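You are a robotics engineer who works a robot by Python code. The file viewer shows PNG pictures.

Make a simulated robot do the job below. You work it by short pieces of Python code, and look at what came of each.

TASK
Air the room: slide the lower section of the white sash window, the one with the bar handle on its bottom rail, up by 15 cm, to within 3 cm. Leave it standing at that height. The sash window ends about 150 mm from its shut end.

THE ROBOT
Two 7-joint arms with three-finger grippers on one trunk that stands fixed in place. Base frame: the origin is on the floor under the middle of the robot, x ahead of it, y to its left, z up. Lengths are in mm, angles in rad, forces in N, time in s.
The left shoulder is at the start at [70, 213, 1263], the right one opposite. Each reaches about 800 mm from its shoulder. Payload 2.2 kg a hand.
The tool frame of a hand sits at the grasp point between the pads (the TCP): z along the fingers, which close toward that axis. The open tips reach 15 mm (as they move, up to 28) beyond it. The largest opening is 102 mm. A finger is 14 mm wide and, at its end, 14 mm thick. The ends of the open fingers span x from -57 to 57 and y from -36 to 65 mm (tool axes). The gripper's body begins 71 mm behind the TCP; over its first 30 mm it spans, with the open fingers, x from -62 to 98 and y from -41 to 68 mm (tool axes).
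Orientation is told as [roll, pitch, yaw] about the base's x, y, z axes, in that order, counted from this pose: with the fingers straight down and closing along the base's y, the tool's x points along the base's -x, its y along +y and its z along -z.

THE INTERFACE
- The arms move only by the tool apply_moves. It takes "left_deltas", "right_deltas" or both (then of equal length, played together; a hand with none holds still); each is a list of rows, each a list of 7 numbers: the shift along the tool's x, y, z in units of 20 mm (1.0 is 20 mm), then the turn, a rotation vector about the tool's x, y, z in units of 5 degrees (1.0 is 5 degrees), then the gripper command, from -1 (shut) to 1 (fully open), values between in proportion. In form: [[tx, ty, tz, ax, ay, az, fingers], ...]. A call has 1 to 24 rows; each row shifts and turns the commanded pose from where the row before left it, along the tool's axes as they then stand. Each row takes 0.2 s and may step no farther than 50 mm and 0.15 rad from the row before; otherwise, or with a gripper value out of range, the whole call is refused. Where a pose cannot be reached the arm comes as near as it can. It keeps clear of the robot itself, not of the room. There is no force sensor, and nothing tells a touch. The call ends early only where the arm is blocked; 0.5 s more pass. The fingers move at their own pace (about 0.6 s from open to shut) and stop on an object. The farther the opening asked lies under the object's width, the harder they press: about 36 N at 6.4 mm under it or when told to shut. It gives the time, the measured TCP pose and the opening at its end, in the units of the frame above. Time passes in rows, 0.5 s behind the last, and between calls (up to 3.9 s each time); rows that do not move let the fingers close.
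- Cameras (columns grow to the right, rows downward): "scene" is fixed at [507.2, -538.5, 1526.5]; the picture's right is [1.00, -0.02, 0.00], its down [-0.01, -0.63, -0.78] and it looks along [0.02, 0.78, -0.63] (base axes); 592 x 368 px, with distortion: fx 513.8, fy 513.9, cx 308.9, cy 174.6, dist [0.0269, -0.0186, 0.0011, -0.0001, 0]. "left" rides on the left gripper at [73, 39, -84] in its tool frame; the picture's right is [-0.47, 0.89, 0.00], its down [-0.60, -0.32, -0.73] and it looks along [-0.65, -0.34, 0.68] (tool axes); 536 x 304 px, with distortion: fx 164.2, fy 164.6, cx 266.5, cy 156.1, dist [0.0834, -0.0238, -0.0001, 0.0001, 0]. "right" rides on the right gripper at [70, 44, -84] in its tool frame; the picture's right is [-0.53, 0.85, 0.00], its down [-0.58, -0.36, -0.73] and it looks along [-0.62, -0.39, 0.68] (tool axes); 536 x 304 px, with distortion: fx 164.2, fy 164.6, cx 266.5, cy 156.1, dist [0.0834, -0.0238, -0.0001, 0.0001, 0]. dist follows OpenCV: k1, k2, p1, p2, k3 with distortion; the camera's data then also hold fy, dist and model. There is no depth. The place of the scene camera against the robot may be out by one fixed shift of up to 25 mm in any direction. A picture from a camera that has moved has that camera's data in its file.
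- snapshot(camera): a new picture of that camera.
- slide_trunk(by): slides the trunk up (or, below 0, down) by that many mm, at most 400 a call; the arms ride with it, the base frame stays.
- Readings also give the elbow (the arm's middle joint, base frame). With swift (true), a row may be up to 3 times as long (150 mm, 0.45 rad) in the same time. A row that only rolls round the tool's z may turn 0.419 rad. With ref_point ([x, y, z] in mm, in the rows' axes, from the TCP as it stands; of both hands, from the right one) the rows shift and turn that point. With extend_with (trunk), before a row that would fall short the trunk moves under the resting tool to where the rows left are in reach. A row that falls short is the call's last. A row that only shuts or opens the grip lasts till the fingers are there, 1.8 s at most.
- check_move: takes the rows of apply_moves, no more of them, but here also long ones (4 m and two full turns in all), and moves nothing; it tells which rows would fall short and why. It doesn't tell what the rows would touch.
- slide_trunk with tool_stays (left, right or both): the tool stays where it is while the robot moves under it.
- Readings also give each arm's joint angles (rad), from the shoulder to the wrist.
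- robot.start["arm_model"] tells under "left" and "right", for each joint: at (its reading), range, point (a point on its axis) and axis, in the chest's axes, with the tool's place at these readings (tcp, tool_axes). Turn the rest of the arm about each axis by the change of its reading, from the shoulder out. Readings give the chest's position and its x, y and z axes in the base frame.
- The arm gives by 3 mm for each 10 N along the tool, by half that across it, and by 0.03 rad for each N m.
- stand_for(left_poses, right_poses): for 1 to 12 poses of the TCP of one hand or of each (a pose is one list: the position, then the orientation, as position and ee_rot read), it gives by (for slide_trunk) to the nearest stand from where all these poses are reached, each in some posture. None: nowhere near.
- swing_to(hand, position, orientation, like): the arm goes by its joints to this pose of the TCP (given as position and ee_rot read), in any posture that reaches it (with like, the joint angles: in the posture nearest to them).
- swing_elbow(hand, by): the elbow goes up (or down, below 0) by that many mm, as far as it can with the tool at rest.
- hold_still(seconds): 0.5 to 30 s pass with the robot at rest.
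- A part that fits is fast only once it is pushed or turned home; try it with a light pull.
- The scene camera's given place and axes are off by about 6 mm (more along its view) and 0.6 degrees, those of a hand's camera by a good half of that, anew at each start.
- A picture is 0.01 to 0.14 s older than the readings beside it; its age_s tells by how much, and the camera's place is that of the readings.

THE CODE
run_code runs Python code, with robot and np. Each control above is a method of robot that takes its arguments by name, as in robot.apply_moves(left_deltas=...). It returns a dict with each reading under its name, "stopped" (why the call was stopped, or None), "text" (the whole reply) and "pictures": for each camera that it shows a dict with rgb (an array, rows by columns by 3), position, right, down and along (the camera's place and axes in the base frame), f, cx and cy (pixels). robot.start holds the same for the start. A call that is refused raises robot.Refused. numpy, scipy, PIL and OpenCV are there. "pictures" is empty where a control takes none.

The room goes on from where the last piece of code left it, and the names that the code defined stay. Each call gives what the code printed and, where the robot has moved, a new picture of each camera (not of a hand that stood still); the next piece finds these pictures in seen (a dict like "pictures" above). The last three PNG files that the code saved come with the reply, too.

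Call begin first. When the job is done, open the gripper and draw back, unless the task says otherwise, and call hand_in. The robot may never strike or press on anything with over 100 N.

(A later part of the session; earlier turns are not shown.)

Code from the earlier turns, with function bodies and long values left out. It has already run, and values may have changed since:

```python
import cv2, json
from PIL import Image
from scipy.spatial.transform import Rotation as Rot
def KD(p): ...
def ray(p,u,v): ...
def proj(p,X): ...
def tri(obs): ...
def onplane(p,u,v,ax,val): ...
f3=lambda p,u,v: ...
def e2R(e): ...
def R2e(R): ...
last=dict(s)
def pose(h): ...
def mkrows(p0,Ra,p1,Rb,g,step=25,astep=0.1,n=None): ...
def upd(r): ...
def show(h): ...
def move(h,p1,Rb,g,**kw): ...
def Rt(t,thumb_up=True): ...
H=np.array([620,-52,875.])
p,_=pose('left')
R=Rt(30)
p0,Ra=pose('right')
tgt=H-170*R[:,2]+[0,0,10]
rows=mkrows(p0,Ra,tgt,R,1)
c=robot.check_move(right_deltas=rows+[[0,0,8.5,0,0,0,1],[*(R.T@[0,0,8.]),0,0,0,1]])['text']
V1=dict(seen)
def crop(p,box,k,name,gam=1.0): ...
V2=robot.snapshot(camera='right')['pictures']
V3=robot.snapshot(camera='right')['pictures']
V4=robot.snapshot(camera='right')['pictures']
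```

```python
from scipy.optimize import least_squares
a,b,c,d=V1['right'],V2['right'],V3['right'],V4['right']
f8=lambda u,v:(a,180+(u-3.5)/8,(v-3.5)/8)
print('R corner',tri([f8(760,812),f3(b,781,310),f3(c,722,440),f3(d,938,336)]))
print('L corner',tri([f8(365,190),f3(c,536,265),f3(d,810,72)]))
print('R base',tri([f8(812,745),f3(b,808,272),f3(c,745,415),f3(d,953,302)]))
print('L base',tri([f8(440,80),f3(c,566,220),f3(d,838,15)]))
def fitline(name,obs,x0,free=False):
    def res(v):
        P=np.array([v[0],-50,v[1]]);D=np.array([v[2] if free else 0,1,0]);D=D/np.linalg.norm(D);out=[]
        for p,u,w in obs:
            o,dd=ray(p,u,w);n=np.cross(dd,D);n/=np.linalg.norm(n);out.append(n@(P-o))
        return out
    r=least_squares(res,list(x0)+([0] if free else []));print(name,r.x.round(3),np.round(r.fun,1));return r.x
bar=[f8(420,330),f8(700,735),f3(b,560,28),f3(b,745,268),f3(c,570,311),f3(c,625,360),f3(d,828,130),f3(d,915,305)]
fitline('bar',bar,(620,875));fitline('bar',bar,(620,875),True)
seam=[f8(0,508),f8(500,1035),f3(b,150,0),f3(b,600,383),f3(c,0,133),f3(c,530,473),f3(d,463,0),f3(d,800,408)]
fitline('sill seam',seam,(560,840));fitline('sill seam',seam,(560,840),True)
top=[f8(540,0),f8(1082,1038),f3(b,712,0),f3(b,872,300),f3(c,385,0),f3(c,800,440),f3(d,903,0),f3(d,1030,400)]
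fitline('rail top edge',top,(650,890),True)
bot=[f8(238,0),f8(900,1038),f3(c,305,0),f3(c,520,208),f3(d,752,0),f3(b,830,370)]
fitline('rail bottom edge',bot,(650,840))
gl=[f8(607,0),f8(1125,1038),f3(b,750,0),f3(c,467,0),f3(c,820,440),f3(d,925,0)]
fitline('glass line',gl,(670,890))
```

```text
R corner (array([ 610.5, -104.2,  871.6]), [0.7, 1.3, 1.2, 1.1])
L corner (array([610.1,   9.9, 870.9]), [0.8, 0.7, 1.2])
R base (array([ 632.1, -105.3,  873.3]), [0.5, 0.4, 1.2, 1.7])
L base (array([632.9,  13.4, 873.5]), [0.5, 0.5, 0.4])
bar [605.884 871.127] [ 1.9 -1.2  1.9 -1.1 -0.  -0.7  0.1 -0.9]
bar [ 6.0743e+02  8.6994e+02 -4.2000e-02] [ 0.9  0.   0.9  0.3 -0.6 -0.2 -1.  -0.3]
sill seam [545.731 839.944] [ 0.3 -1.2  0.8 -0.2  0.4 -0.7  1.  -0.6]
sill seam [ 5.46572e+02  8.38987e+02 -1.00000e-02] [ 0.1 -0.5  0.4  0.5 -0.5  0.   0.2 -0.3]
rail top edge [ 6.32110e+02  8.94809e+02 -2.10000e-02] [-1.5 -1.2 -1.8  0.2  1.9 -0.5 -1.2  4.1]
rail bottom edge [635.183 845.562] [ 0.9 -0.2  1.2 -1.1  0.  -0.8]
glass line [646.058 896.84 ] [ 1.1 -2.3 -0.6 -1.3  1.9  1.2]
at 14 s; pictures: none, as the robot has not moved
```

```python
r=move('right',[480,-47,935],R,-0.27)
r=upd(robot.slide_trunk(by=-100,tool_stays='both'));print(r['stopped']);show('right');show('left')
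B=np.array([608,-47,870.5])
R=Rt(20)
G=B-R@np.array([0,5,12.])
print('grasp TCP',G)
p0,Ra=pose('right');pre=G-60*R[:,2]
rows=mkrows(p0,Ra,pre,R,-0.27,step=20)
c_=robot.check_move(right_deltas=rows+[[0,0,3,0,0,0,-.27],[*(R.T@[0,0,8.]),0,0,0,1],[0,0,-4,0,0,0,1]])['text'];print(c_)
if 'every row' in c_:
    move('right',pre,R,-0.27,step=15)
    upd(robot.hold_still(seconds=0.5));show('right')
def overlay(name,k=5,box=(150,0,380,200),dz=0):
    p=robot.snapshot(camera='right')['pictures']['right']
    x0,y0,x1,y1=box
    im=cv2.resize(p['rgb'][y0:y1,x0:x1],None,fx=k,fy=k,interpolation=cv2.INTER_CUBIC)
    def dot(X,col):
        for u,v in proj(p,X): cv2.circle(im,(int((u-x0+.5)*k),int((v-y0+.5)*k)),3,col,-1)
    dot([[608-0.0*(y+47),y,870.5+dz] for y in range(-97,4,10)],(255,0,0))
    P,Rr=pose('right');rr=last['right_grip_width']/2+7
    for an in (90,210,330):
        an=np.radians(an)
        dot([P+Rr@np.array([rr*np.cos(an),rr*np.sin(an),z]) for z in (0,7,14,21,28)],(255,255,0))
    Image.fromarray(im).save(name);return p
V5=overlay('a.png')
```

```text
right [481.7, -46.9, 933.9] [1.051, -0.003, -1.57] w 35.3 q [1.642, 0.372, -2.018, 2.276, -2.756, 1.682, 0.49] elb [358.8, -300.0, 1146.5] chest [1.0, -0.0, 1136.4] stopped None
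None
right [481.2, -46.9, 934.2] [1.051, -0.005, -1.566] w 35.3 q [1.838, 0.431, -1.803, 2.34, -2.464, 1.693, 0.365] elb [349.0, -315.7, 1106.6] chest [-0.6, 1.1, 1038.9] stopped None
left [430.6, 253.4, 1070.4] [0.0, 0.001, 0.0] w 99.9 q [2.129, 0.871, -1.515, 1.637, 1.995, -2.014, 0.874] elb [251.0, 426.7, 1154.7] chest [-0.6, 1.1, 1038.9] stopped None
grasp TCP [595.01358783 -47.         869.90577862]
every row is in reach
right [537.6, -47.1, 889.5] [1.22, 0.002, -1.572] w 35.3 q [1.712, 0.398, -1.99, 2.164, -2.845, 1.607, 0.417] elb [355.4, -305.6, 1069.1] chest [-0.7, 1.3, 1038.9] stopped None
right [537.4, -47.3, 889.5] [1.219, 0.002, -1.572] w 35.3 q [1.714, 0.4, -1.99, 2.166, -2.845, 1.607, 0.417] elb [355.4, -305.6, 1069.1] chest [-0.6, 1.2, 1038.9] stopped None
at 19 s; pictures: scene, right, a.png
```

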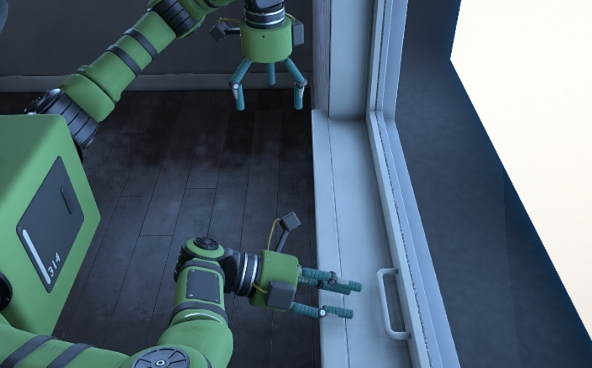

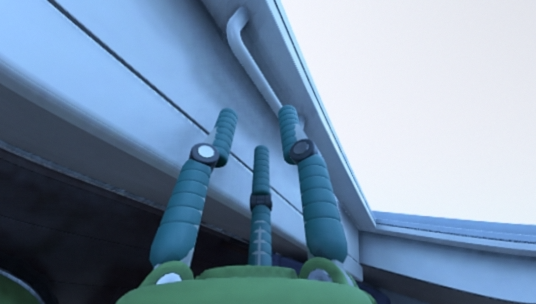

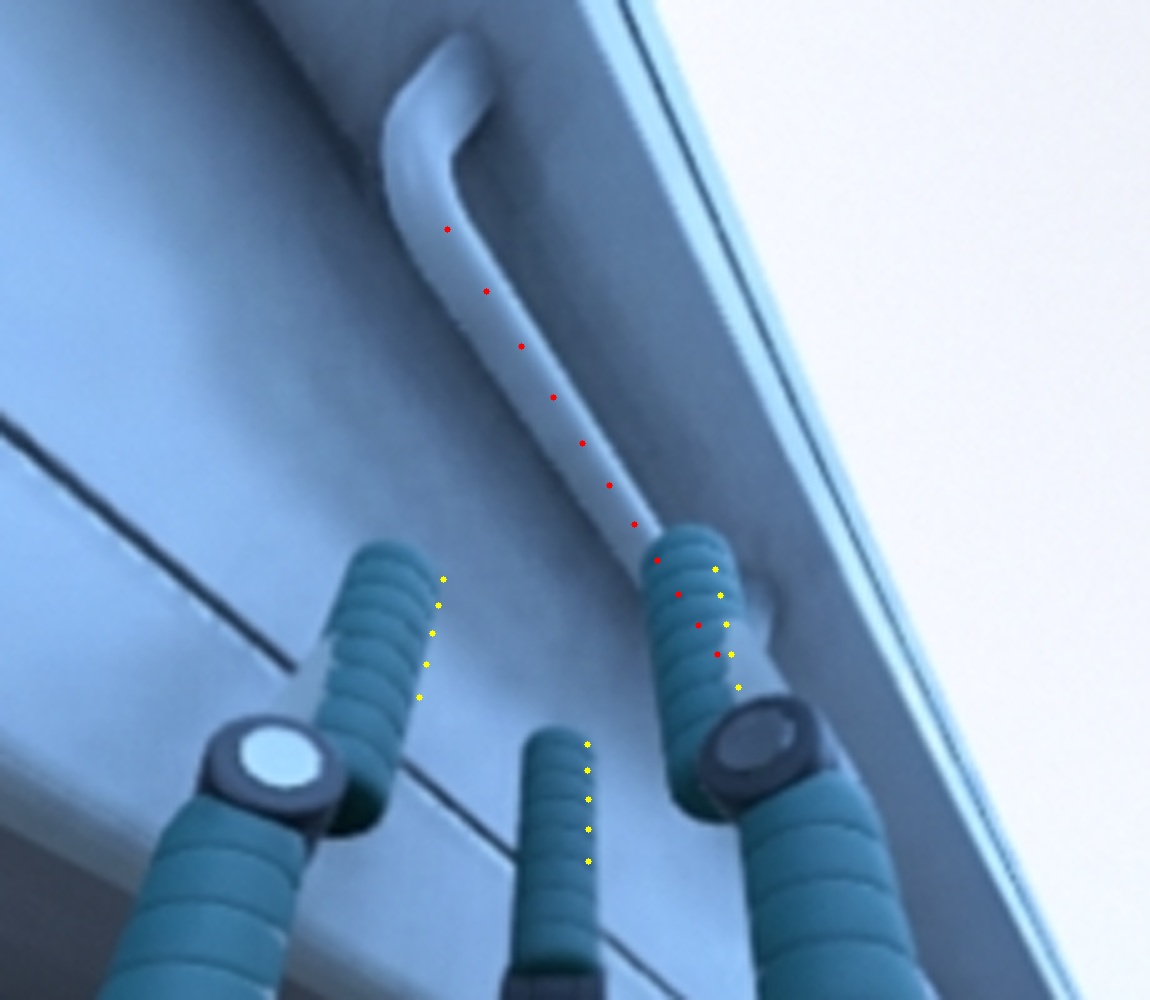

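```python
Pn,Rn=pose('right')
camT=Rn.T@(V5['position']-Pn); camR=Rn.T@np.stack([V5['right'],V5['down'],V5['along']],1)
print(camT,camR)
def corr(p,v):
    C=np.stack([p['right'],p['down'],p['along']],1);q=dict(p)
    q['position']=np.array(p['position'])+C@v[:3];C2=C@Rot.from_rotvec(v[3:6]).as_matrix()
    q['right'],q['down'],q['along']=C2.T;return q
toolcam=dict(V5);toolcam['position']=camT;toolcam['right'],toolcam['down'],toolcam['along']=camR.T
g3=lambda u,v:((u-1)/3,(v-1)/3); g5=lambda u,v:(150+(u-2)/5,(v-2)/5)
fo=[(99.4,330,g3(524,328),g3(430,470)),(99.4,90,g3(1013,300),g3(1090,445)),(99.4,210,g3(791,552),g3(790,680)),
    (35.3,330,g5(388,583),g5(345,790)),(35.3,90,g5(690,567),g5(715,780)),(35.3,210,g5(560,760),g5(555,950))]
f5=lambda u,v:(V5,*g5(u,v))
bar2=bar+[f5(455,265),f5(630,540)]
seam2=seam+[f5(0,420),f5(292,668),f5(670,992)]
bot2=bot+[f5(228,0),f5(345,140)]
top2=top+[f5(577,0),f5(1048,998)]
def lres(obs,x,z,sl,v):
    P=np.array([x,-47,z]);D=np.array([sl,1,0]);out=[]
    for p,u,w in obs:
        o,dd=ray(corr(p,v),u,w);n=np.cross(dd,D);n/=np.linalg.norm(n);out.append(n@(P-o))
    return out
def res(v):
    out=list(v[:3]/3.5)+list(v[3:6]/0.006);tc=corr(toolcam,v)
    for w,an,tip,base in fo:
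        rr=w/2+7+v[8];an=np.radians(an);zt=v[6] if w>50 else v[7]
        X=np.array([rr*np.cos(an),rr*np.sin(an),zt])
        out+=list((proj(tc,X)[0]-tip)/1.5)
        o,dd=ray(tc,*base);n=np.cross(dd,[0,0,1]);n/=np.linalg.norm(n);out.append(n@(X-o)/1.0)
    out+=[(v[6]-8)/2,(v[7]-21)/2,v[8]/1.5]
    out+=lres(bar2,v[9],v[10],v[17],v)+lres(seam2,v[11],v[12],v[17],v)+lres(bot2,v[13],v[14],v[17],v)+lres(top2,v[15],v[16],v[17],v)
    return np.array(out)
sol=least_squares(res,[0,0,0,0,0,0,8,21,0,608,870,546,840,634,843,634,895,0],x_scale=[1]*3+[.002]*3+[1]*11+[.005])
np.set_printoptions(suppress=True,precision=3)
print(sol.x);print(sol.fun.round(1))
cv=sol.x[:6]
print('R corner',tri([(corr(p,cv),u,w) for p,u,w in [f8(760,812),f3(b,781,310),f3(c,722,440),f3(d,938,336)]]))
print('L corner',tri([(corr(p,cv),u,w) for p,u,w in [f8(365,190),f3(c,536,265),f3(d,810,72),f5(418,160)]]))
print('L base',tri([(corr(p,cv),u,w) for p,u,w in [f8(440,80),f3(c,566,220),f3(d,838,15),f5(472,68)]]))
```

```text
[ 71.36761331  45.61475197 -84.26469114] [[-5.34063513e-01 -5.77459210e-01 -6.17395062e-01]
 [ 8.45395193e-01 -3.64563363e-01 -3.90201953e-01]
 [ 1.43521067e-04 -7.30417001e-01  6.83031789e-01]]
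[  4.984   0.569   2.903  -0.008   0.002   0.001   8.671  22.067   0.292
 608.635 871.588 548.807 840.425 640.658 842.58  633.644 896.697  -0.012]
[ 1.4  0.2  0.8 -1.4  0.3  0.2 -0.  -1.  -0.9  0.4  1.4  0.3 -0.2 -0.3
 -0.5  1.2  0.2 -0.1 -0.1  1.   0.6 -0.2 -0.4 -0.2  0.3  0.5  0.2  1.4
 -0.9  1.2 -0.9 -0.1 -0.3 -0.7 -1.2  0.3  1.1  0.1  0.1 -0.   0.9 -1.1
  0.7 -0.2  0.  -0.5 -0.2  0.2 -0.5  0.8  0.5 -0.7 -2.1  0.   2.5 -0.6
 -1.  -1.8 -1.7 -0.2  2.6 -0.9 -0.8  3.5  0.2  0.3]
R corner (array([ 611.8, -110.6,  873.7]), [0.7, 1.0, 1.1, 1.0])
L corner (array([611.9,   4. , 872.9]), [0.8, 0.5, 1.6, 1.8])
L base (array([634.7,   7.1, 875.4]), [1.1, 0.3, 0.5, 1.1])
at 19 s; pictures: none, as the robot has not moved
```

```python
r=upd(robot.slide_trunk(by=-60,tool_stays='right'));show('right')
B=np.array([609,-52,871.5])
G=B-R@np.array([0,4.5,12.]);print(G)
def overlay(name,k=5,box=(150,0,380,200),dz=0):
    p=corr(robot.snapshot(camera='right')['pictures']['right'],cv)
    x0,y0,x1,y1=box
    im=cv2.resize(p['rgb'][y0:y1,x0:x1],None,fx=k,fy=k,interpolation=cv2.INTER_CUBIC)
    def dot(X,col):
        for u,v in proj(p,X): cv2.circle(im,(int((u-x0+.5)*k),int((v-y0+.5)*k)),3,col,-1)
    dot([[609-0.012*(y+47),y,871.5+dz] for y in range(-102,0,10)],(255,0,0))
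    P,Rr=pose('right');rr=last['right_grip_width']/2+7
    for an in (90,210,330):
        an=np.radians(an)
        dot([P+Rr@np.array([rr*np.cos(an),rr*np.sin(an),z]) for z in (0,7,14,21)],(255,255,0))
    Image.fromarray(im).save(name);print('bar in tool',Rr.T@(B+[0,0,dz]-P));return p
move('right',G-26*R[:,2],R,-0.27,step=8)
upd(robot.hold_still(seconds=0.5));show('right')
V6=overlay('a.png')
crop(robot.snapshot(camera='scene')['pictures']['scene'],(270,220,450,368),6,'b.png')
```

```text
right [537.8, -48.1, 890.7] [1.219, 0.002, -1.572] w 35.3 q [1.838, 0.433, -1.887, 2.201, -2.681, 1.599, 0.335] elb [349.8, -315.2, 1043.0] chest [-0.3, 0.1, 978.7] stopped None
[596.185 -52.    871.376]
right [570.7, -52.1, 880.4] [1.22, 0.002, -1.572] w 35.3 q [1.808, 0.442, -1.909, 2.082, -2.723, 1.489, 0.298] elb [350.0, -317.7, 1033.4] chest [-0.3, 0.1, 978.7] stopped None
right [570.8, -51.9, 880.5] [1.219, 0.002, -1.572] w 35.3 q [1.808, 0.442, -1.908, 2.082, -2.723, 1.487, 0.298] elb [350.0, -317.7, 1033.4] chest [-0.3, 0.1, 978.7] stopped None
bar in tool [-0.072  4.714 38.962]
at 23 s; pictures: scene, right, left, a.png, b.png
```

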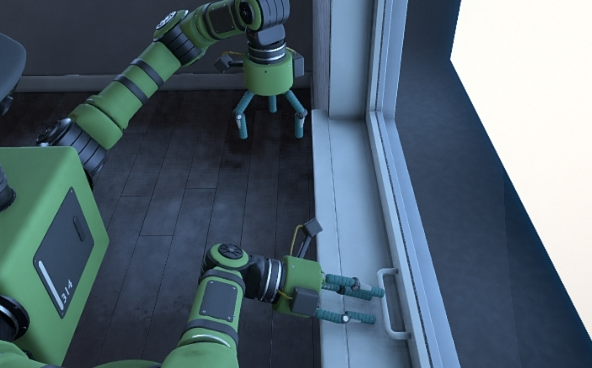

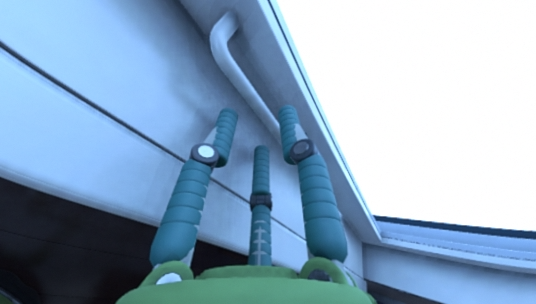

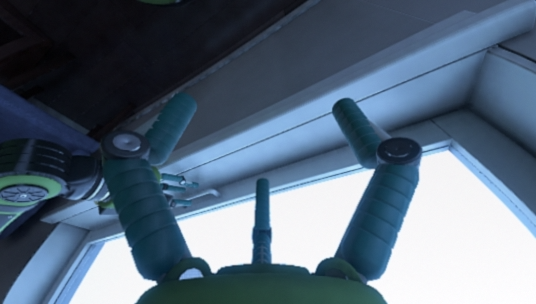

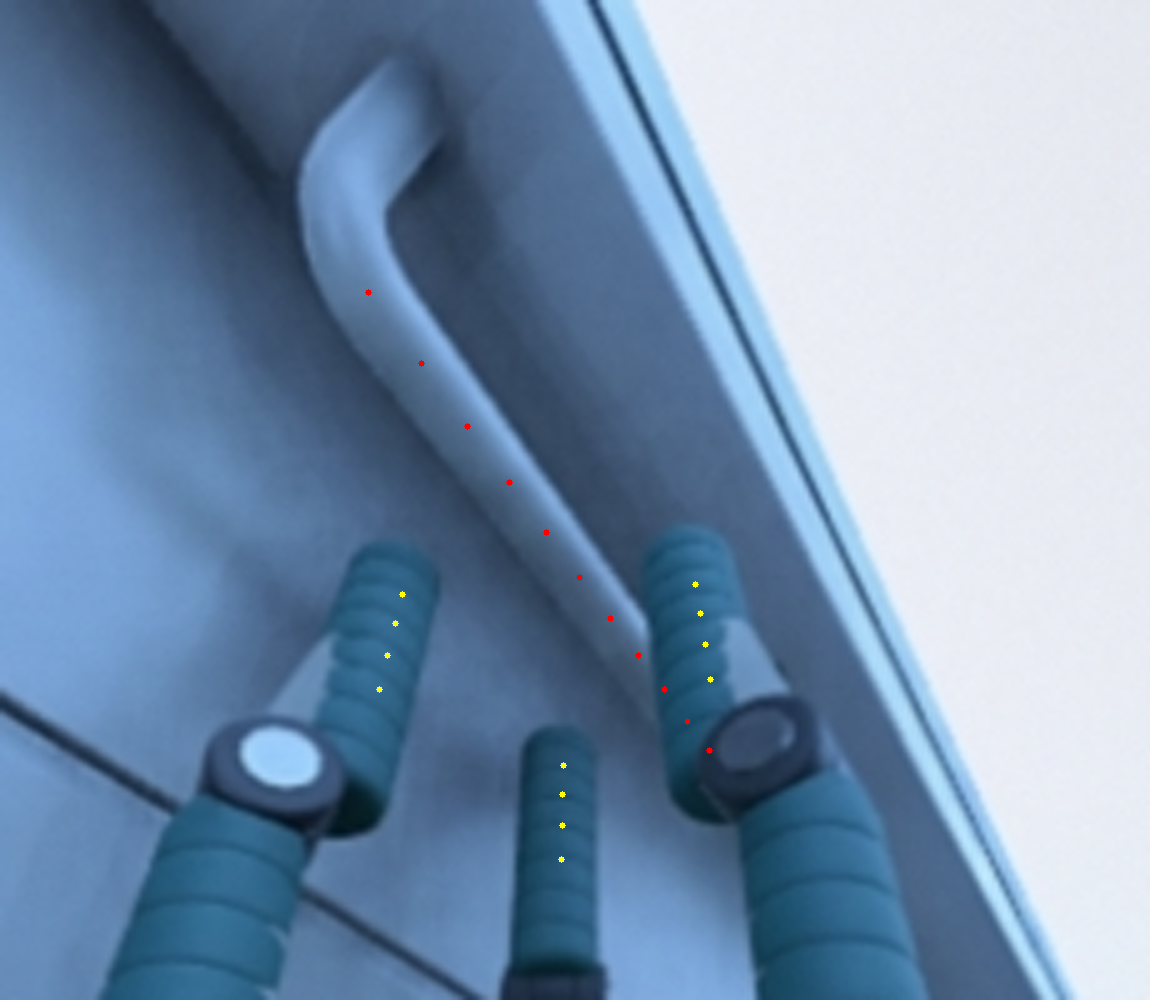

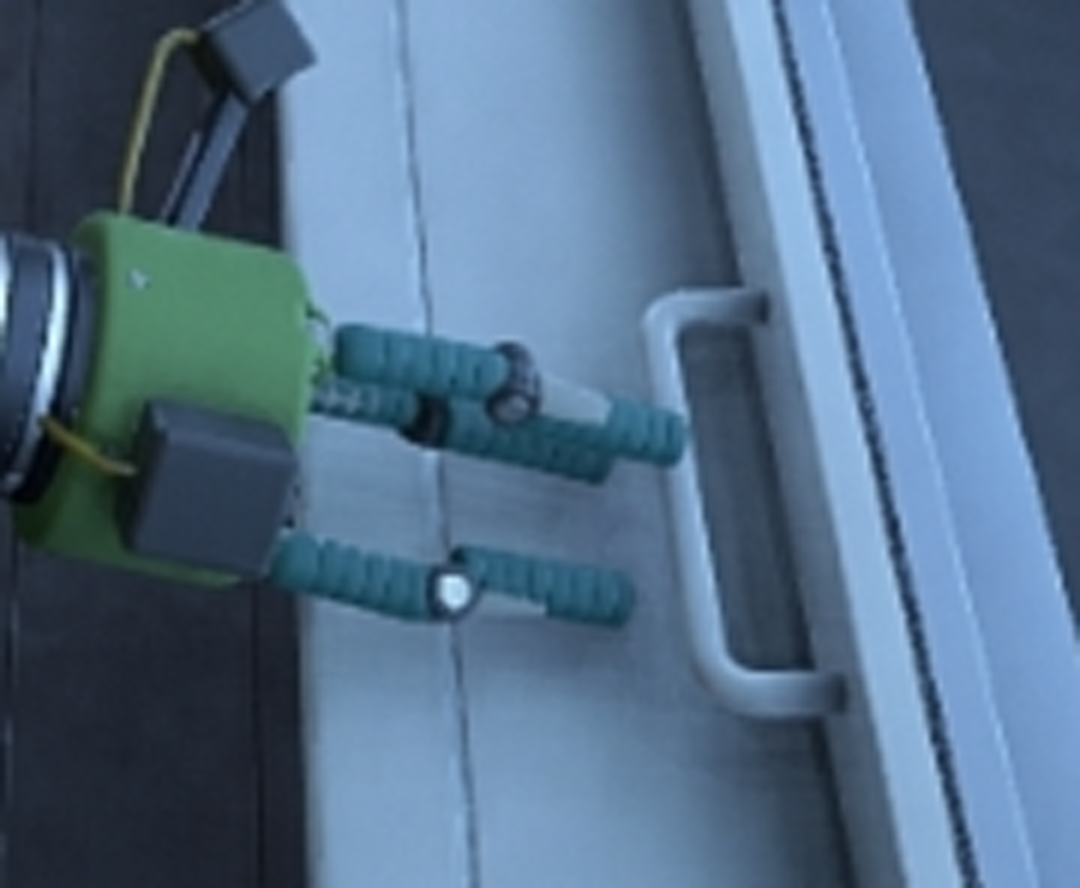

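```python
show('left')
pl,Rl=pose('left')
RL=Rot.from_euler('y',-75,degrees=True).as_matrix()@Rl
tg=np.array([480,270,1200.])
rows=mkrows(pl,Rl,tg,RL,1)
c_=robot.check_move(left_deltas=rows)['text'];print(c_)
if 'every row' in c_:
    move('left',tg,RL,1)
    crop(robot.snapshot(camera='left')['pictures']['left'],(0,0,536,304),3,'a.png',0.7)
show('right')
```

```text
left [431.6, 251.9, 1009.1] [0.0, -0.001, 0.002] w 99.9 q [2.135, 0.873, -1.524, 1.641, 1.997, -2.009, 0.873] elb [251.0, 429.3, 1095.5] chest [-0.3, 0.1, 978.7] stopped None
every row is in reach
left [478.6, 273.7, 1201.2] [-0.008, -1.307, 0.011] w 99.9 q [2.403, 1.133, -1.433, 2.046, 1.257, -1.403, 0.929] elb [171.3, 475.5, 1094.2] chest [-0.8, -0.1, 975.0] stopped None
right [570.7, -51.9, 880.5] [1.219, 0.002, -1.572] w 35.3 q [1.813, 0.443, -1.904, 2.084, -2.716, 1.487, 0.295] elb [351.4, -319.2, 1032.9] chest [-0.8, -0.1, 975.0] stopped None
at 26 s; pictures: scene, left, a.png
```

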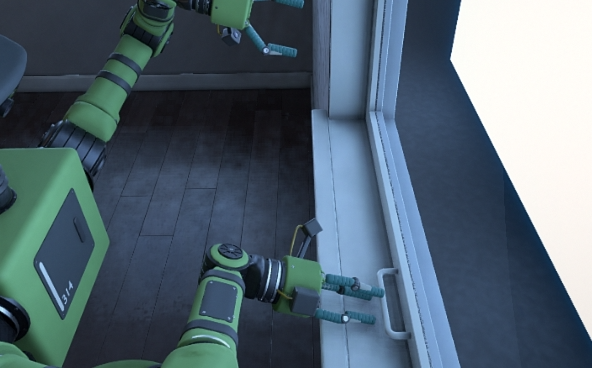

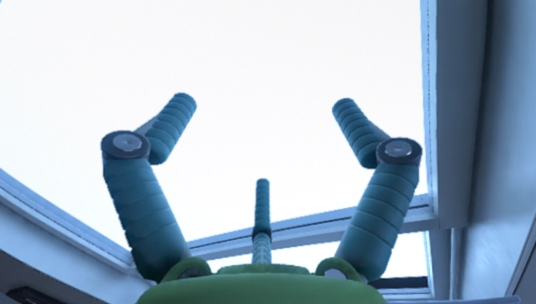

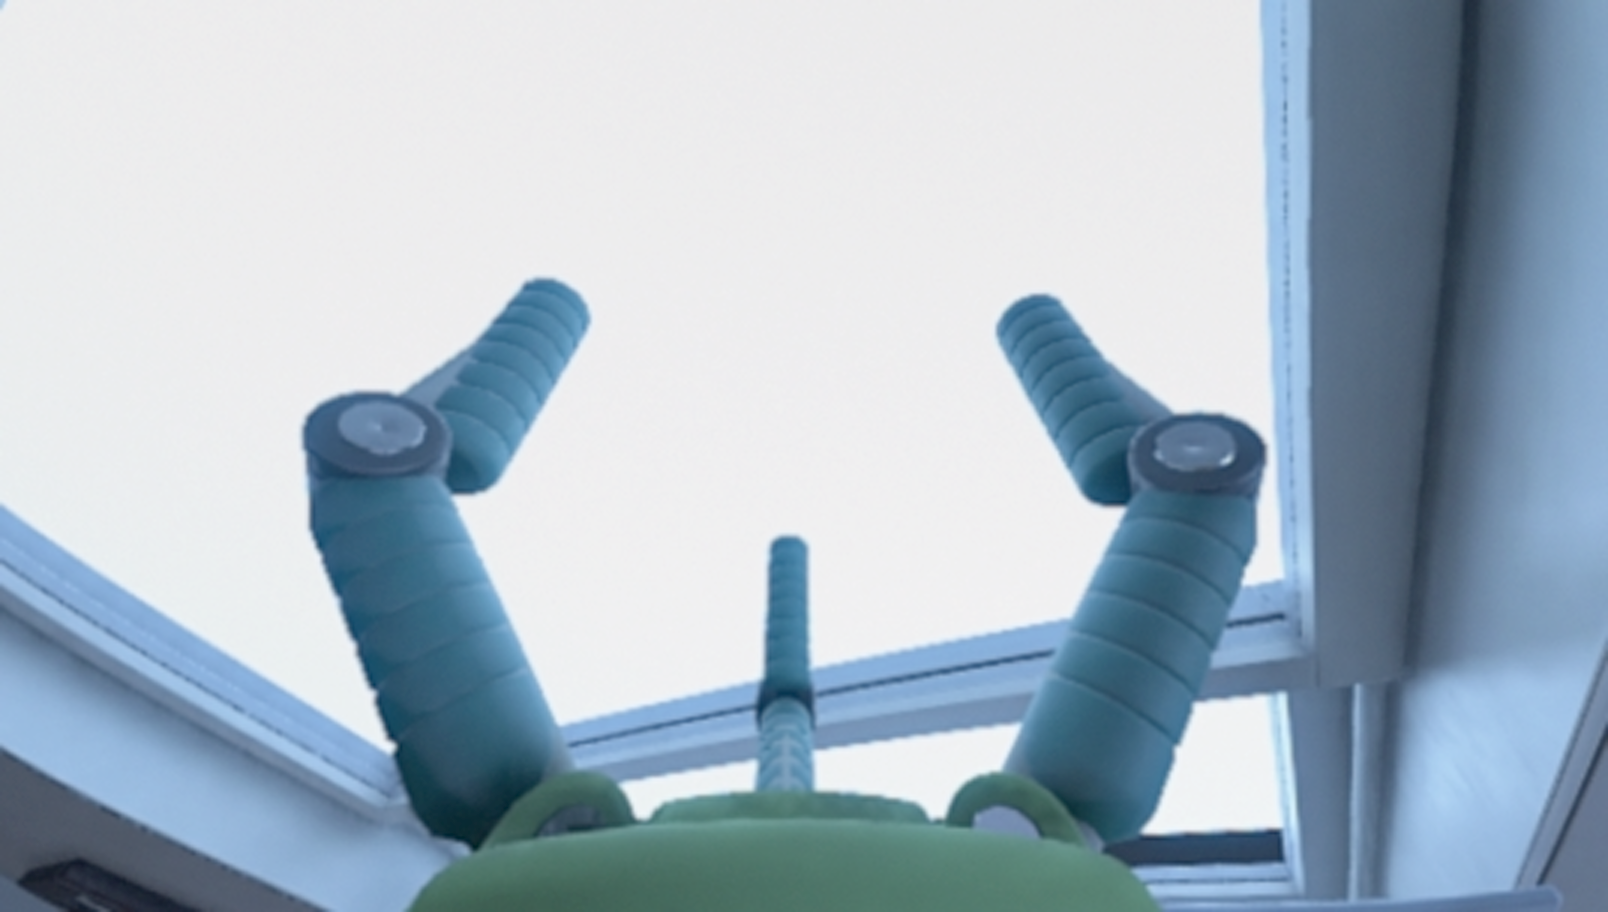

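```python
move('right',G,R,-0.27,step=6)
upd(robot.hold_still(seconds=0.5));show('right')
V7=overlay('a.png')
crop(robot.snapshot(camera='scene')['pictures']['scene'],(270,220,450,368),6,'b.png')
```

```text
right [596.3, -53.2, 873.0] [1.22, 0.002, -1.572] w 34.9 q [1.785, 0.435, -1.915, 1.988, -2.74, 1.41, 0.271] elb [353.5, -316.0, 1026.2] chest [-1.2, -0.0, 975.0] stopped None
right [596.3, -53.2, 873.0] [1.22, 0.0, -1.572] w 35.3 q [1.785, 0.435, -1.915, 1.988, -2.74, 1.412, 0.271] elb [351.3, -315.0, 1027.3] chest [-1.1, -0.0, 975.0] stopped None
bar in tool [ 1.215  2.955 12.441]
at 28 s; pictures: scene, right, a.png, b.png
```

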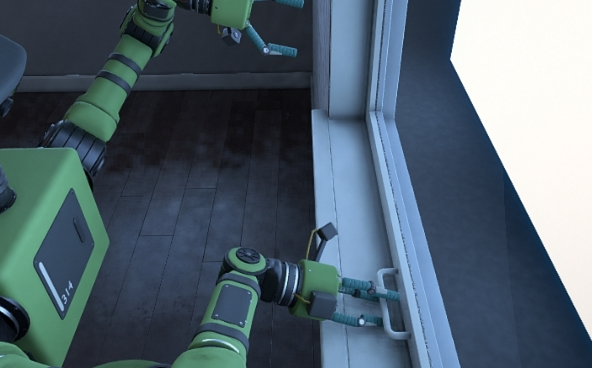

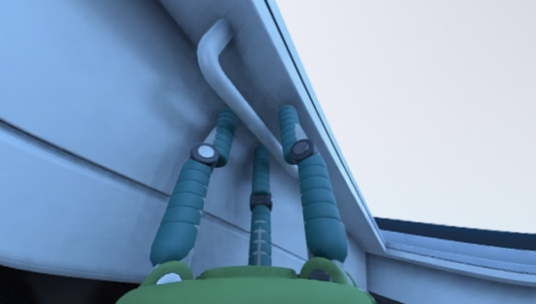

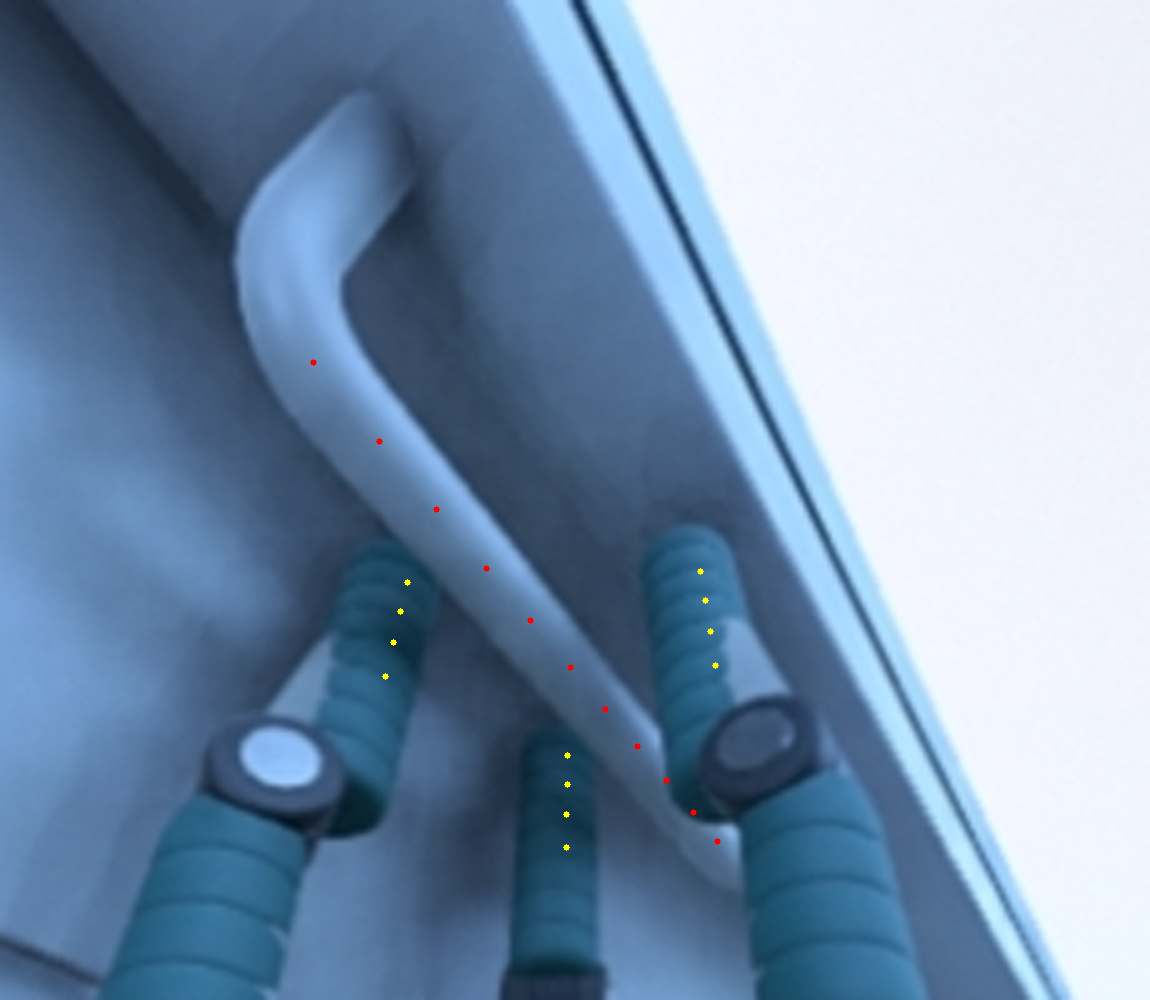

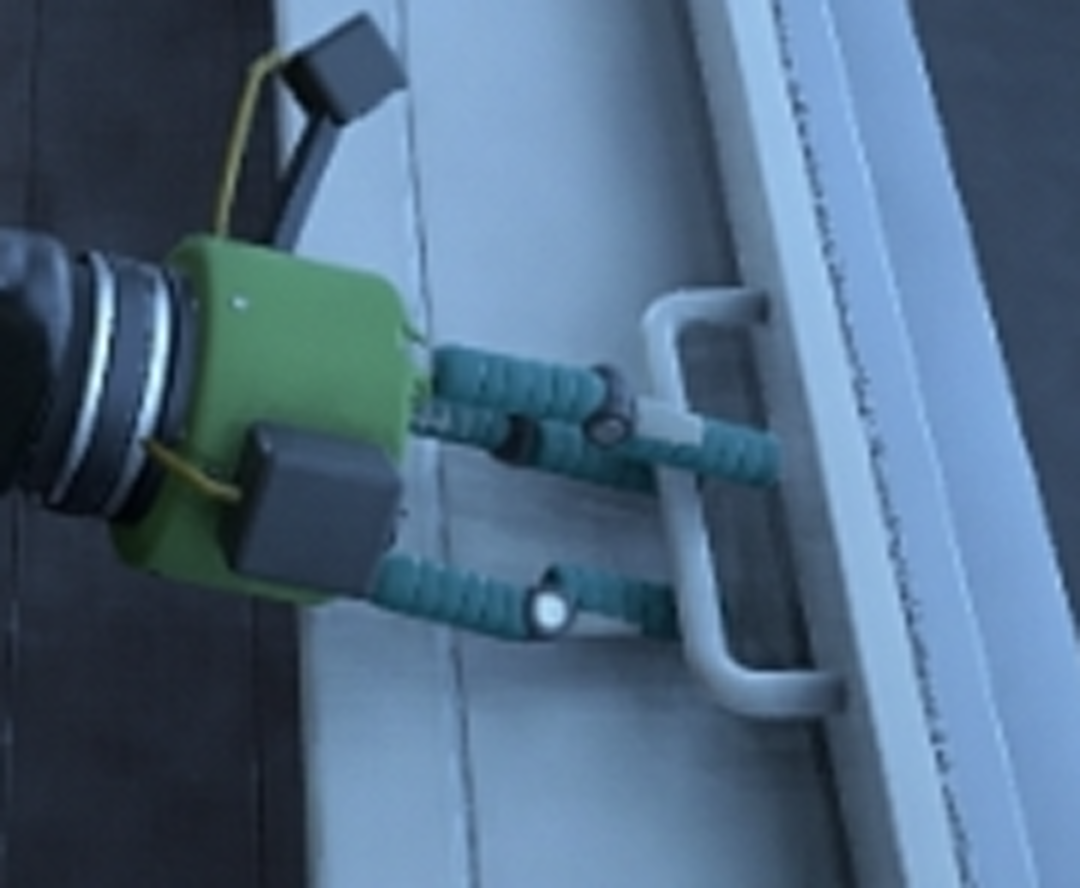

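```python
S_before=robot.snapshot(camera='scene')['pictures']['scene']
upd(robot.apply_moves(right_deltas=[[0,-0.03,0,0,0,0,-0.45],[0,0,0.1,0,0,0,-0.45]]));show('right')
upd(robot.apply_moves(right_deltas=[[0,0,0,0,0,0,-1],[0,0,0,0,0,0,-1],[0,0,0,0,0,0,-1]]));show('right')
V8=overlay('a.png')
crop(robot.snapshot(camera='scene')['pictures']['scene'],(270,220,450,368),6,'b.png')
```

```text
right [599.4, -52.0, 870.6] [1.22, 0.0, -1.572] w 25.8 q [1.78, 0.433, -1.916, 1.976, -2.745, 1.403, 0.271] elb [350.8, -313.9, 1024.6] chest [-0.8, -0.0, 975.0] stopped None
right [601.0, -52.9, 872.8] [1.238, -0.001, -1.572] w 14.3 q [1.782, 0.431, -1.918, 1.974, -2.763, 1.405, 0.272] elb [352.6, -312.3, 1024.5] chest [-0.9, 0.1, 975.0] stopped None
bar in tool [0.911 1.385 7.984]
at 30 s; pictures: scene, right, a.png, b.png
```

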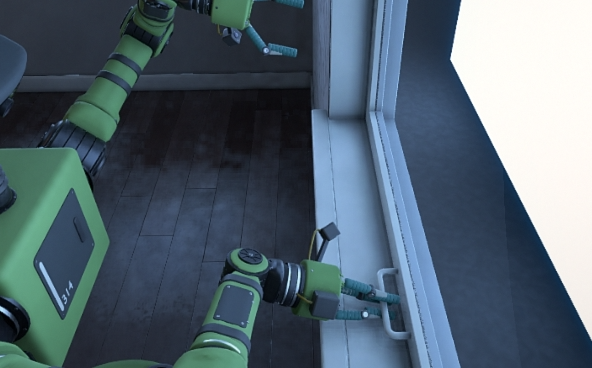

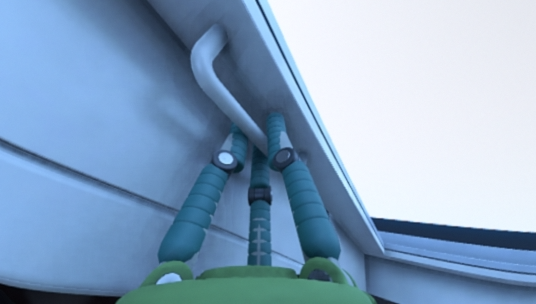

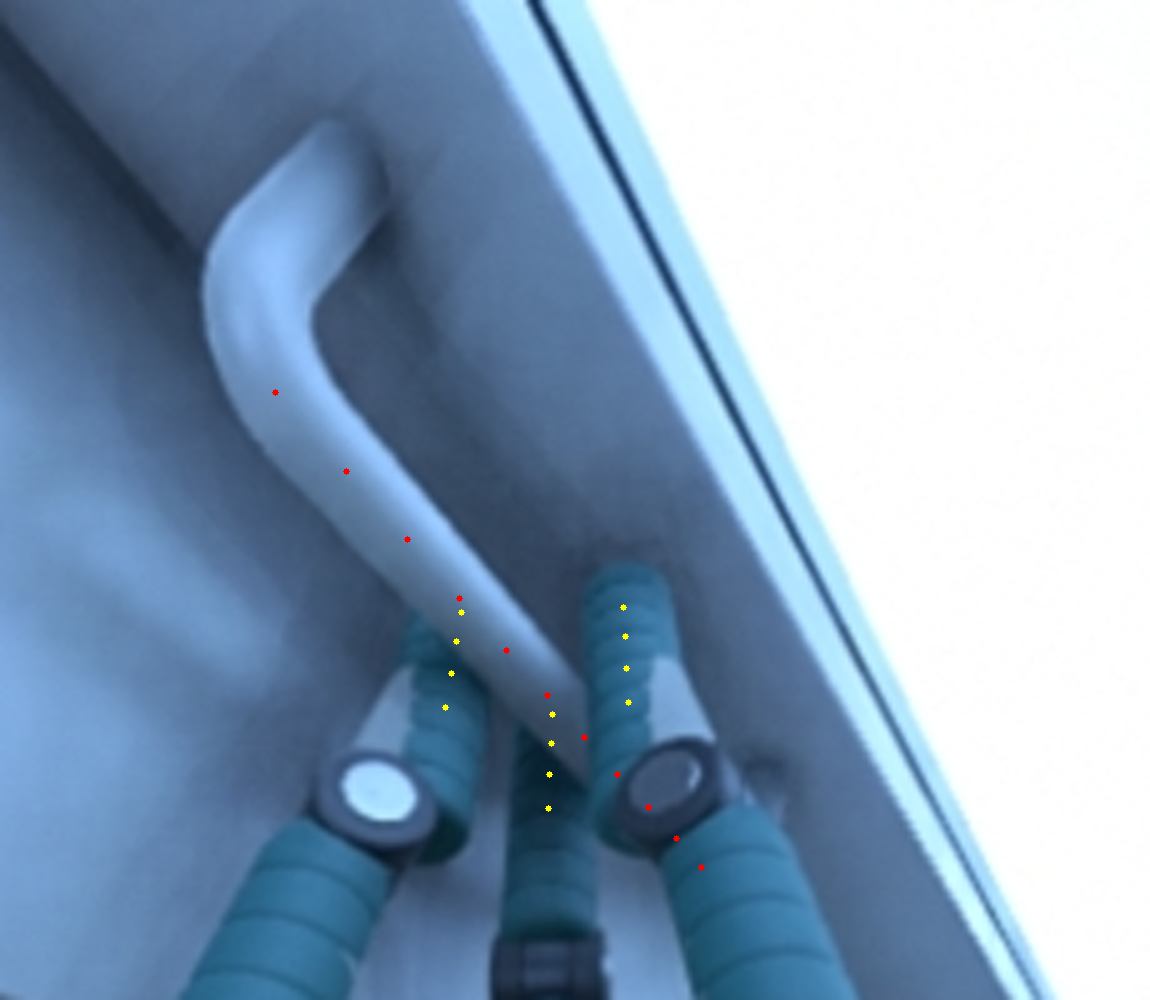

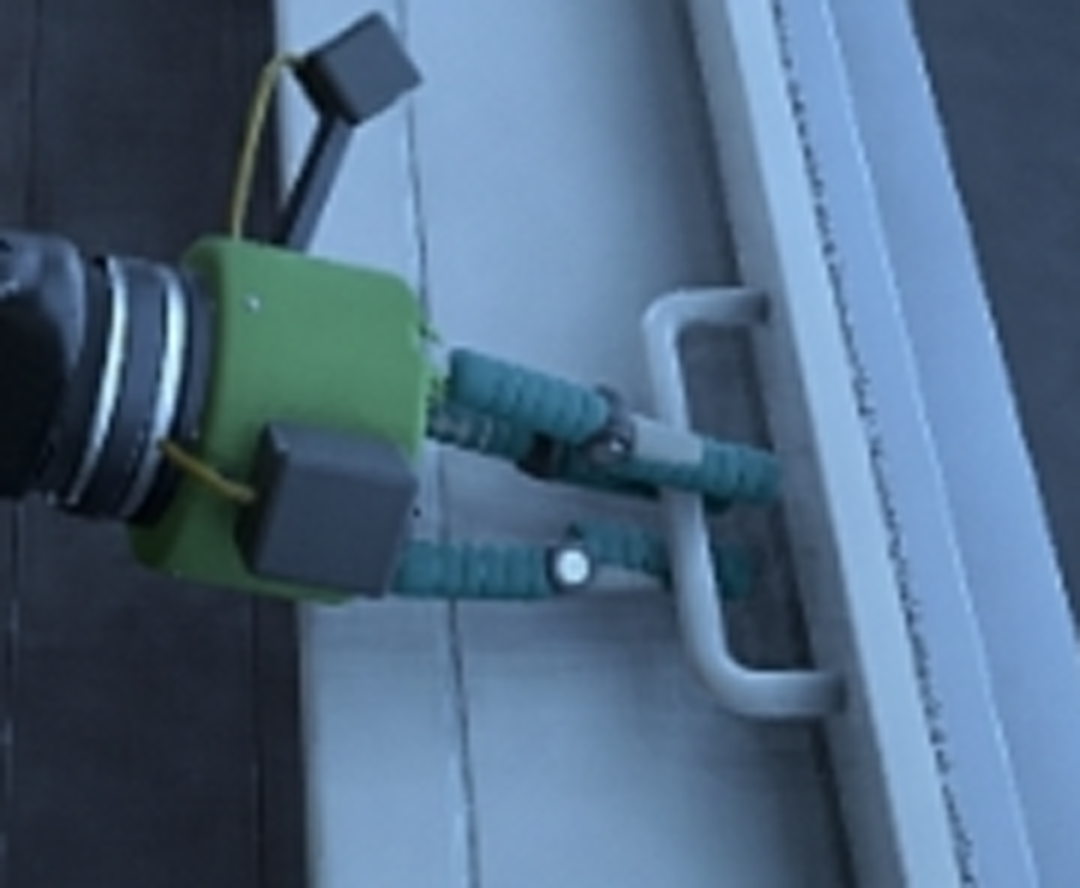

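```python
Pg,Rg=pose('right')
def lift(dz,step=4,g=-1,dx=0):
    n=int(np.ceil(abs(dz)/step));dd=R.T@np.array([dx,0,dz])/n/20
    r=upd(robot.apply_moves(right_deltas=[[*map(float,dd),0,0,0,g]]*n));show('right');return r
lift(20,3)
P,Rr=pose('right');bt=Rg.T@(B-Pg);print('bar est',P+Rr@bt)
V9=overlay('a.png',dz=(P+Rr@bt)[2]-B[2])
crop(robot.snapshot(camera='scene')['pictures']['scene'],(270,220,450,368),6,'b.png')
```

```text
right [600.5, -52.9, 884.9] [1.216, -0.004, -1.573] w 14.3 q [1.817, 0.431, -1.911, 1.979, -2.707, 1.401, 0.257] elb [349.0, -312.7, 1039.6] chest [2.5, 0.2, 977.8] stopped None
bar est [608.47  -52.013 883.422]
bar in tool [0.925 1.569 8.481]
at 32 s; pictures: scene, right, a.png, b.png
```

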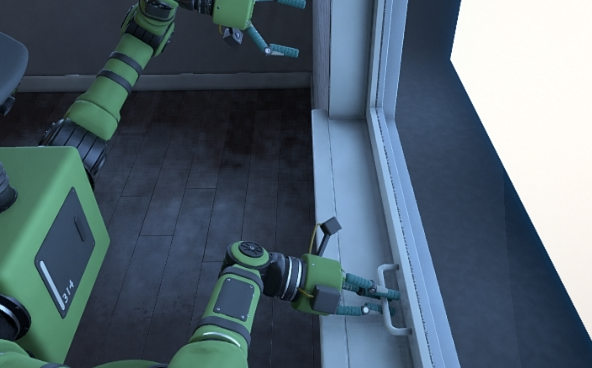

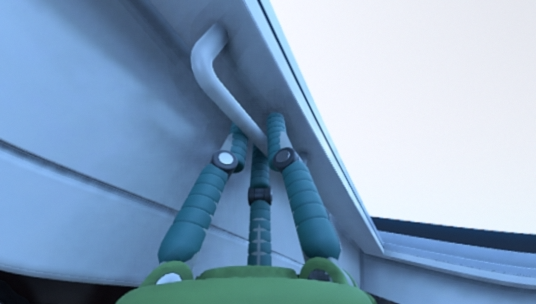

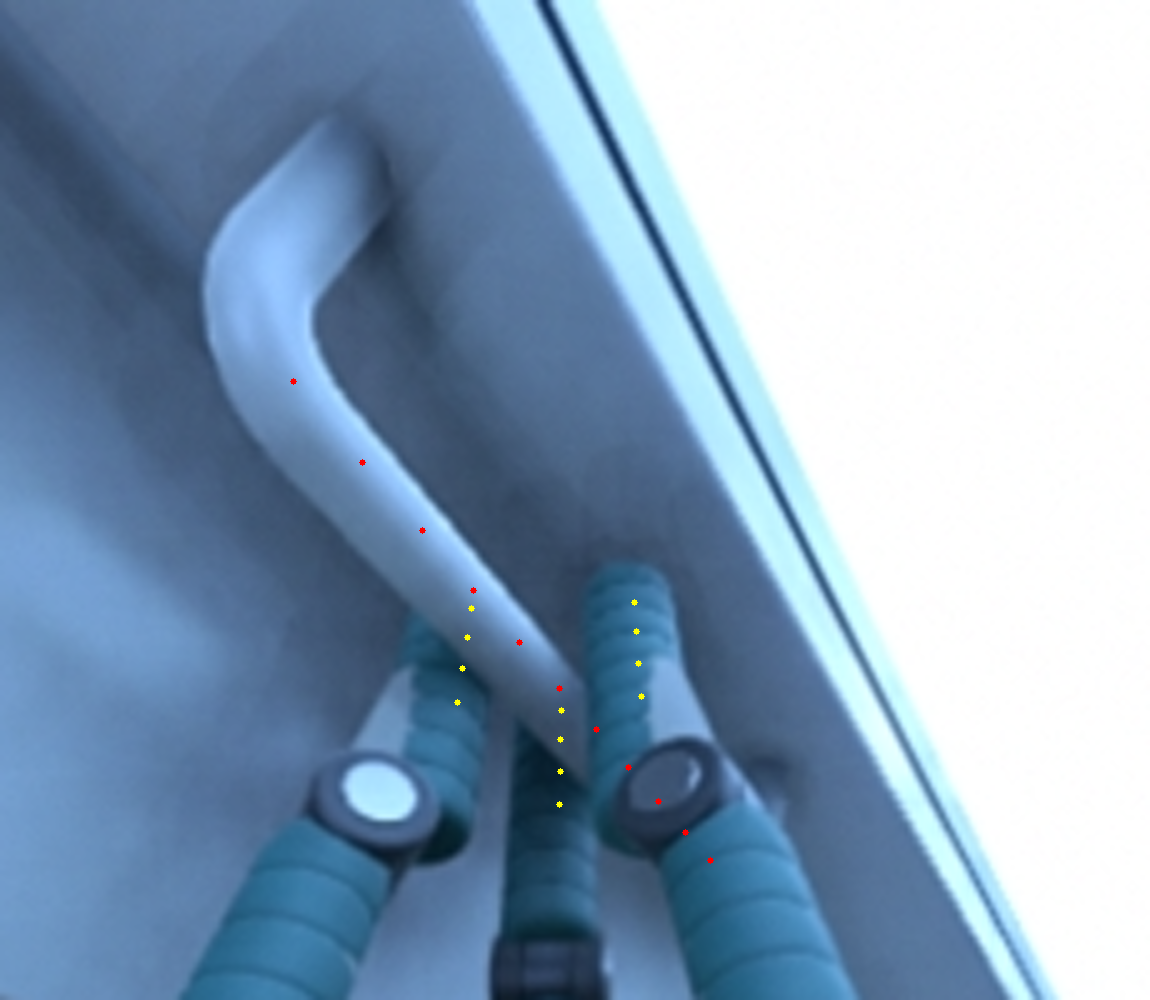

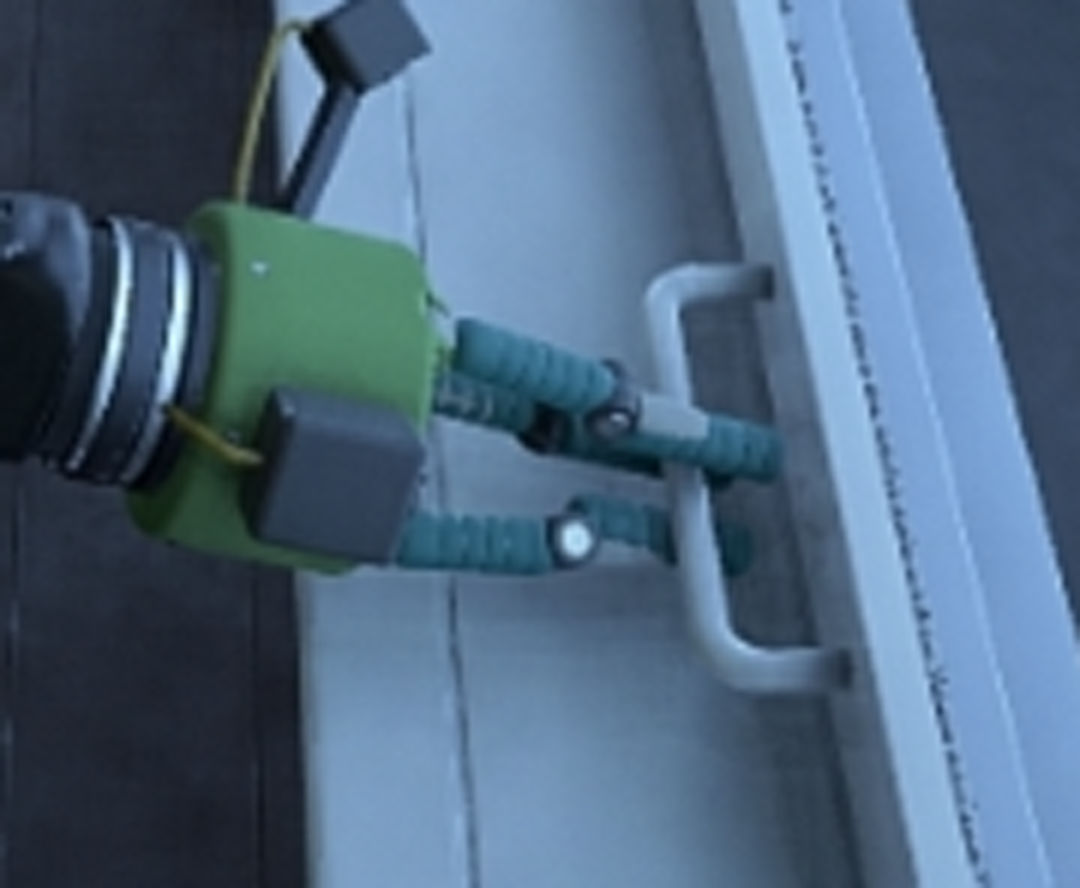

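```python
for i in range(2):
    z0=pose('right')[0][2]
    r=lift(45,5)
    P,Rr=pose('right');print('bar est',P+Rr@bt, 'rise',(P+Rr@bt)[2]-B[2])
    if r['stopped'] or P[2]-z0<36 or abs(last['right_grip_width']-14.3)>3: print('check');break
V9=overlay('a.png',dz=(P+Rr@bt)[2]-B[2])
```

```text
right [600.7, -52.5, 933.3] [1.218, -0.004, -1.573] w 14.3 q [1.899, 0.449, -1.838, 1.976, -2.588, 1.4, 0.171] elb [341.7, -318.7, 1062.6] chest [2.4, 0.1, 977.8] stopped None
bar est [608.673 -51.612 931.838] rise 60.33757050185898
right [600.6, -52.9, 978.1] [1.219, -0.004, -1.573] w 14.3 q [1.995, 0.456, -1.789, 1.946, -2.464, 1.384, 0.094] elb [332.7, -321.6, 1086.7] chest [1.3, -0.2, 974.2] stopped None
bar est [608.575 -52.012 976.646] rise 105.14554249726064
bar in tool [0.924 1.532 8.384]
at 36 s; pictures: scene, right, a.png
```

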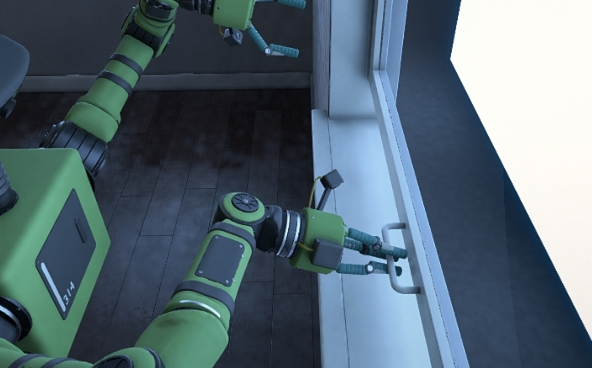

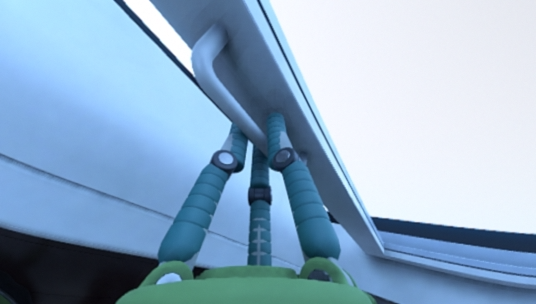

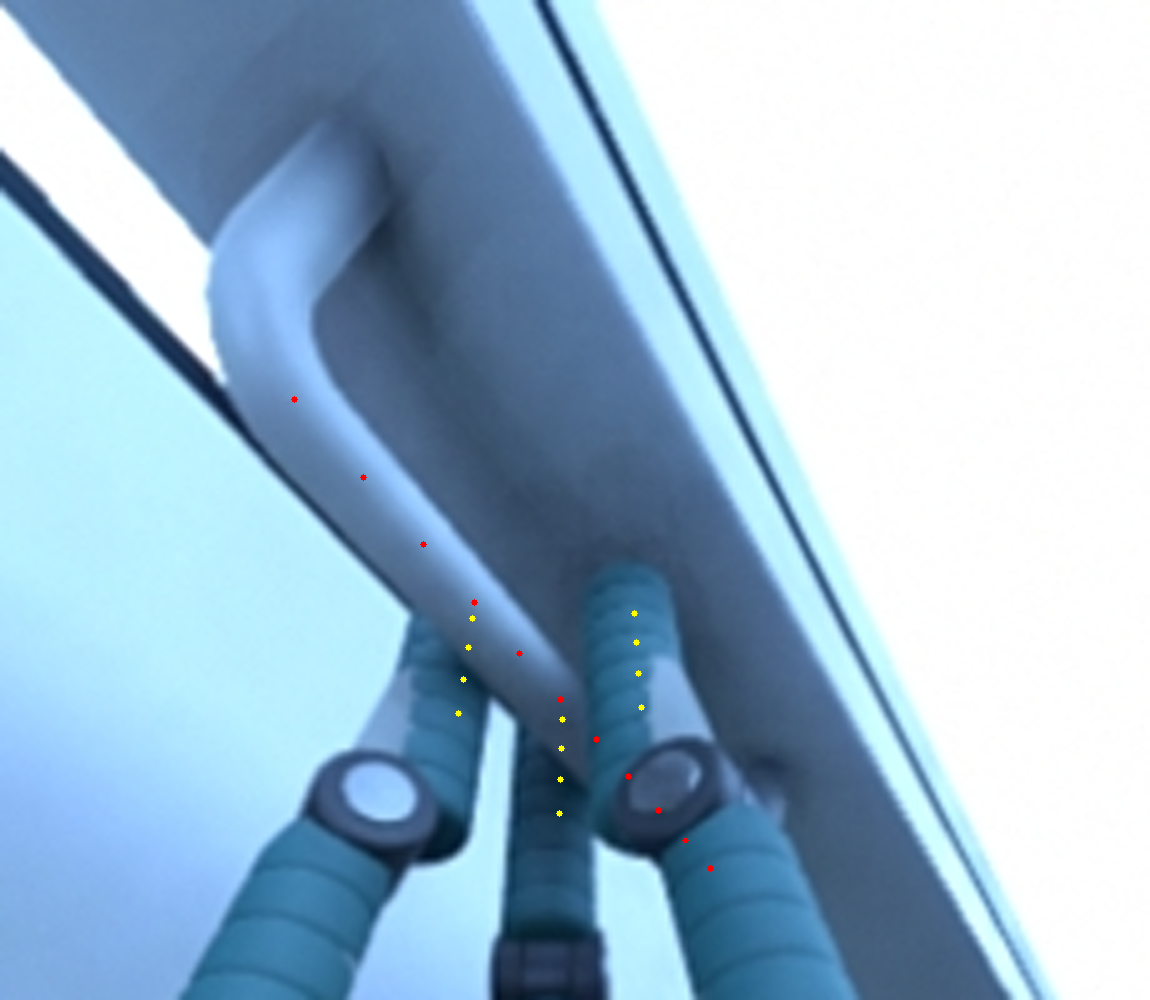

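```python
r=lift(30,4)
P,Rr=pose('right');rise=(P+Rr@bt)[2]-B[2];print('rise',rise)
if not r['stopped'] and rise>128:
    r=lift(150-rise,3)
    upd(robot.hold_still(seconds=0.5))
    P,Rr=pose('right');rise=(P+Rr@bt)[2]-B[2];print('rise',rise)
V9=overlay('a.png',dz=rise)
```

```text
right [601.8, -52.7, 1007.4] [1.219, -0.004, -1.573] w 14.3 q [2.04, 0.457, -1.747, 1.915, -2.396, 1.381, 0.033] elb [320.8, -319.5, 1098.0] chest [1.4, -0.2, 974.2] stopped None
rise 134.4455424972606
right [601.4, -51.9, 1024.2] [1.219, -0.004, -1.573] w 14.3 q [2.063, 0.456, -1.726, 1.894, -2.36, 1.381, 0.0] elb [321.4, -319.5, 1105.0] chest [1.7, -0.2, 974.2] stopped None
rise 151.24554249726066
bar in tool [-0.077  1.253  7.636]
at 41 s; pictures: scene, right, a.png
```

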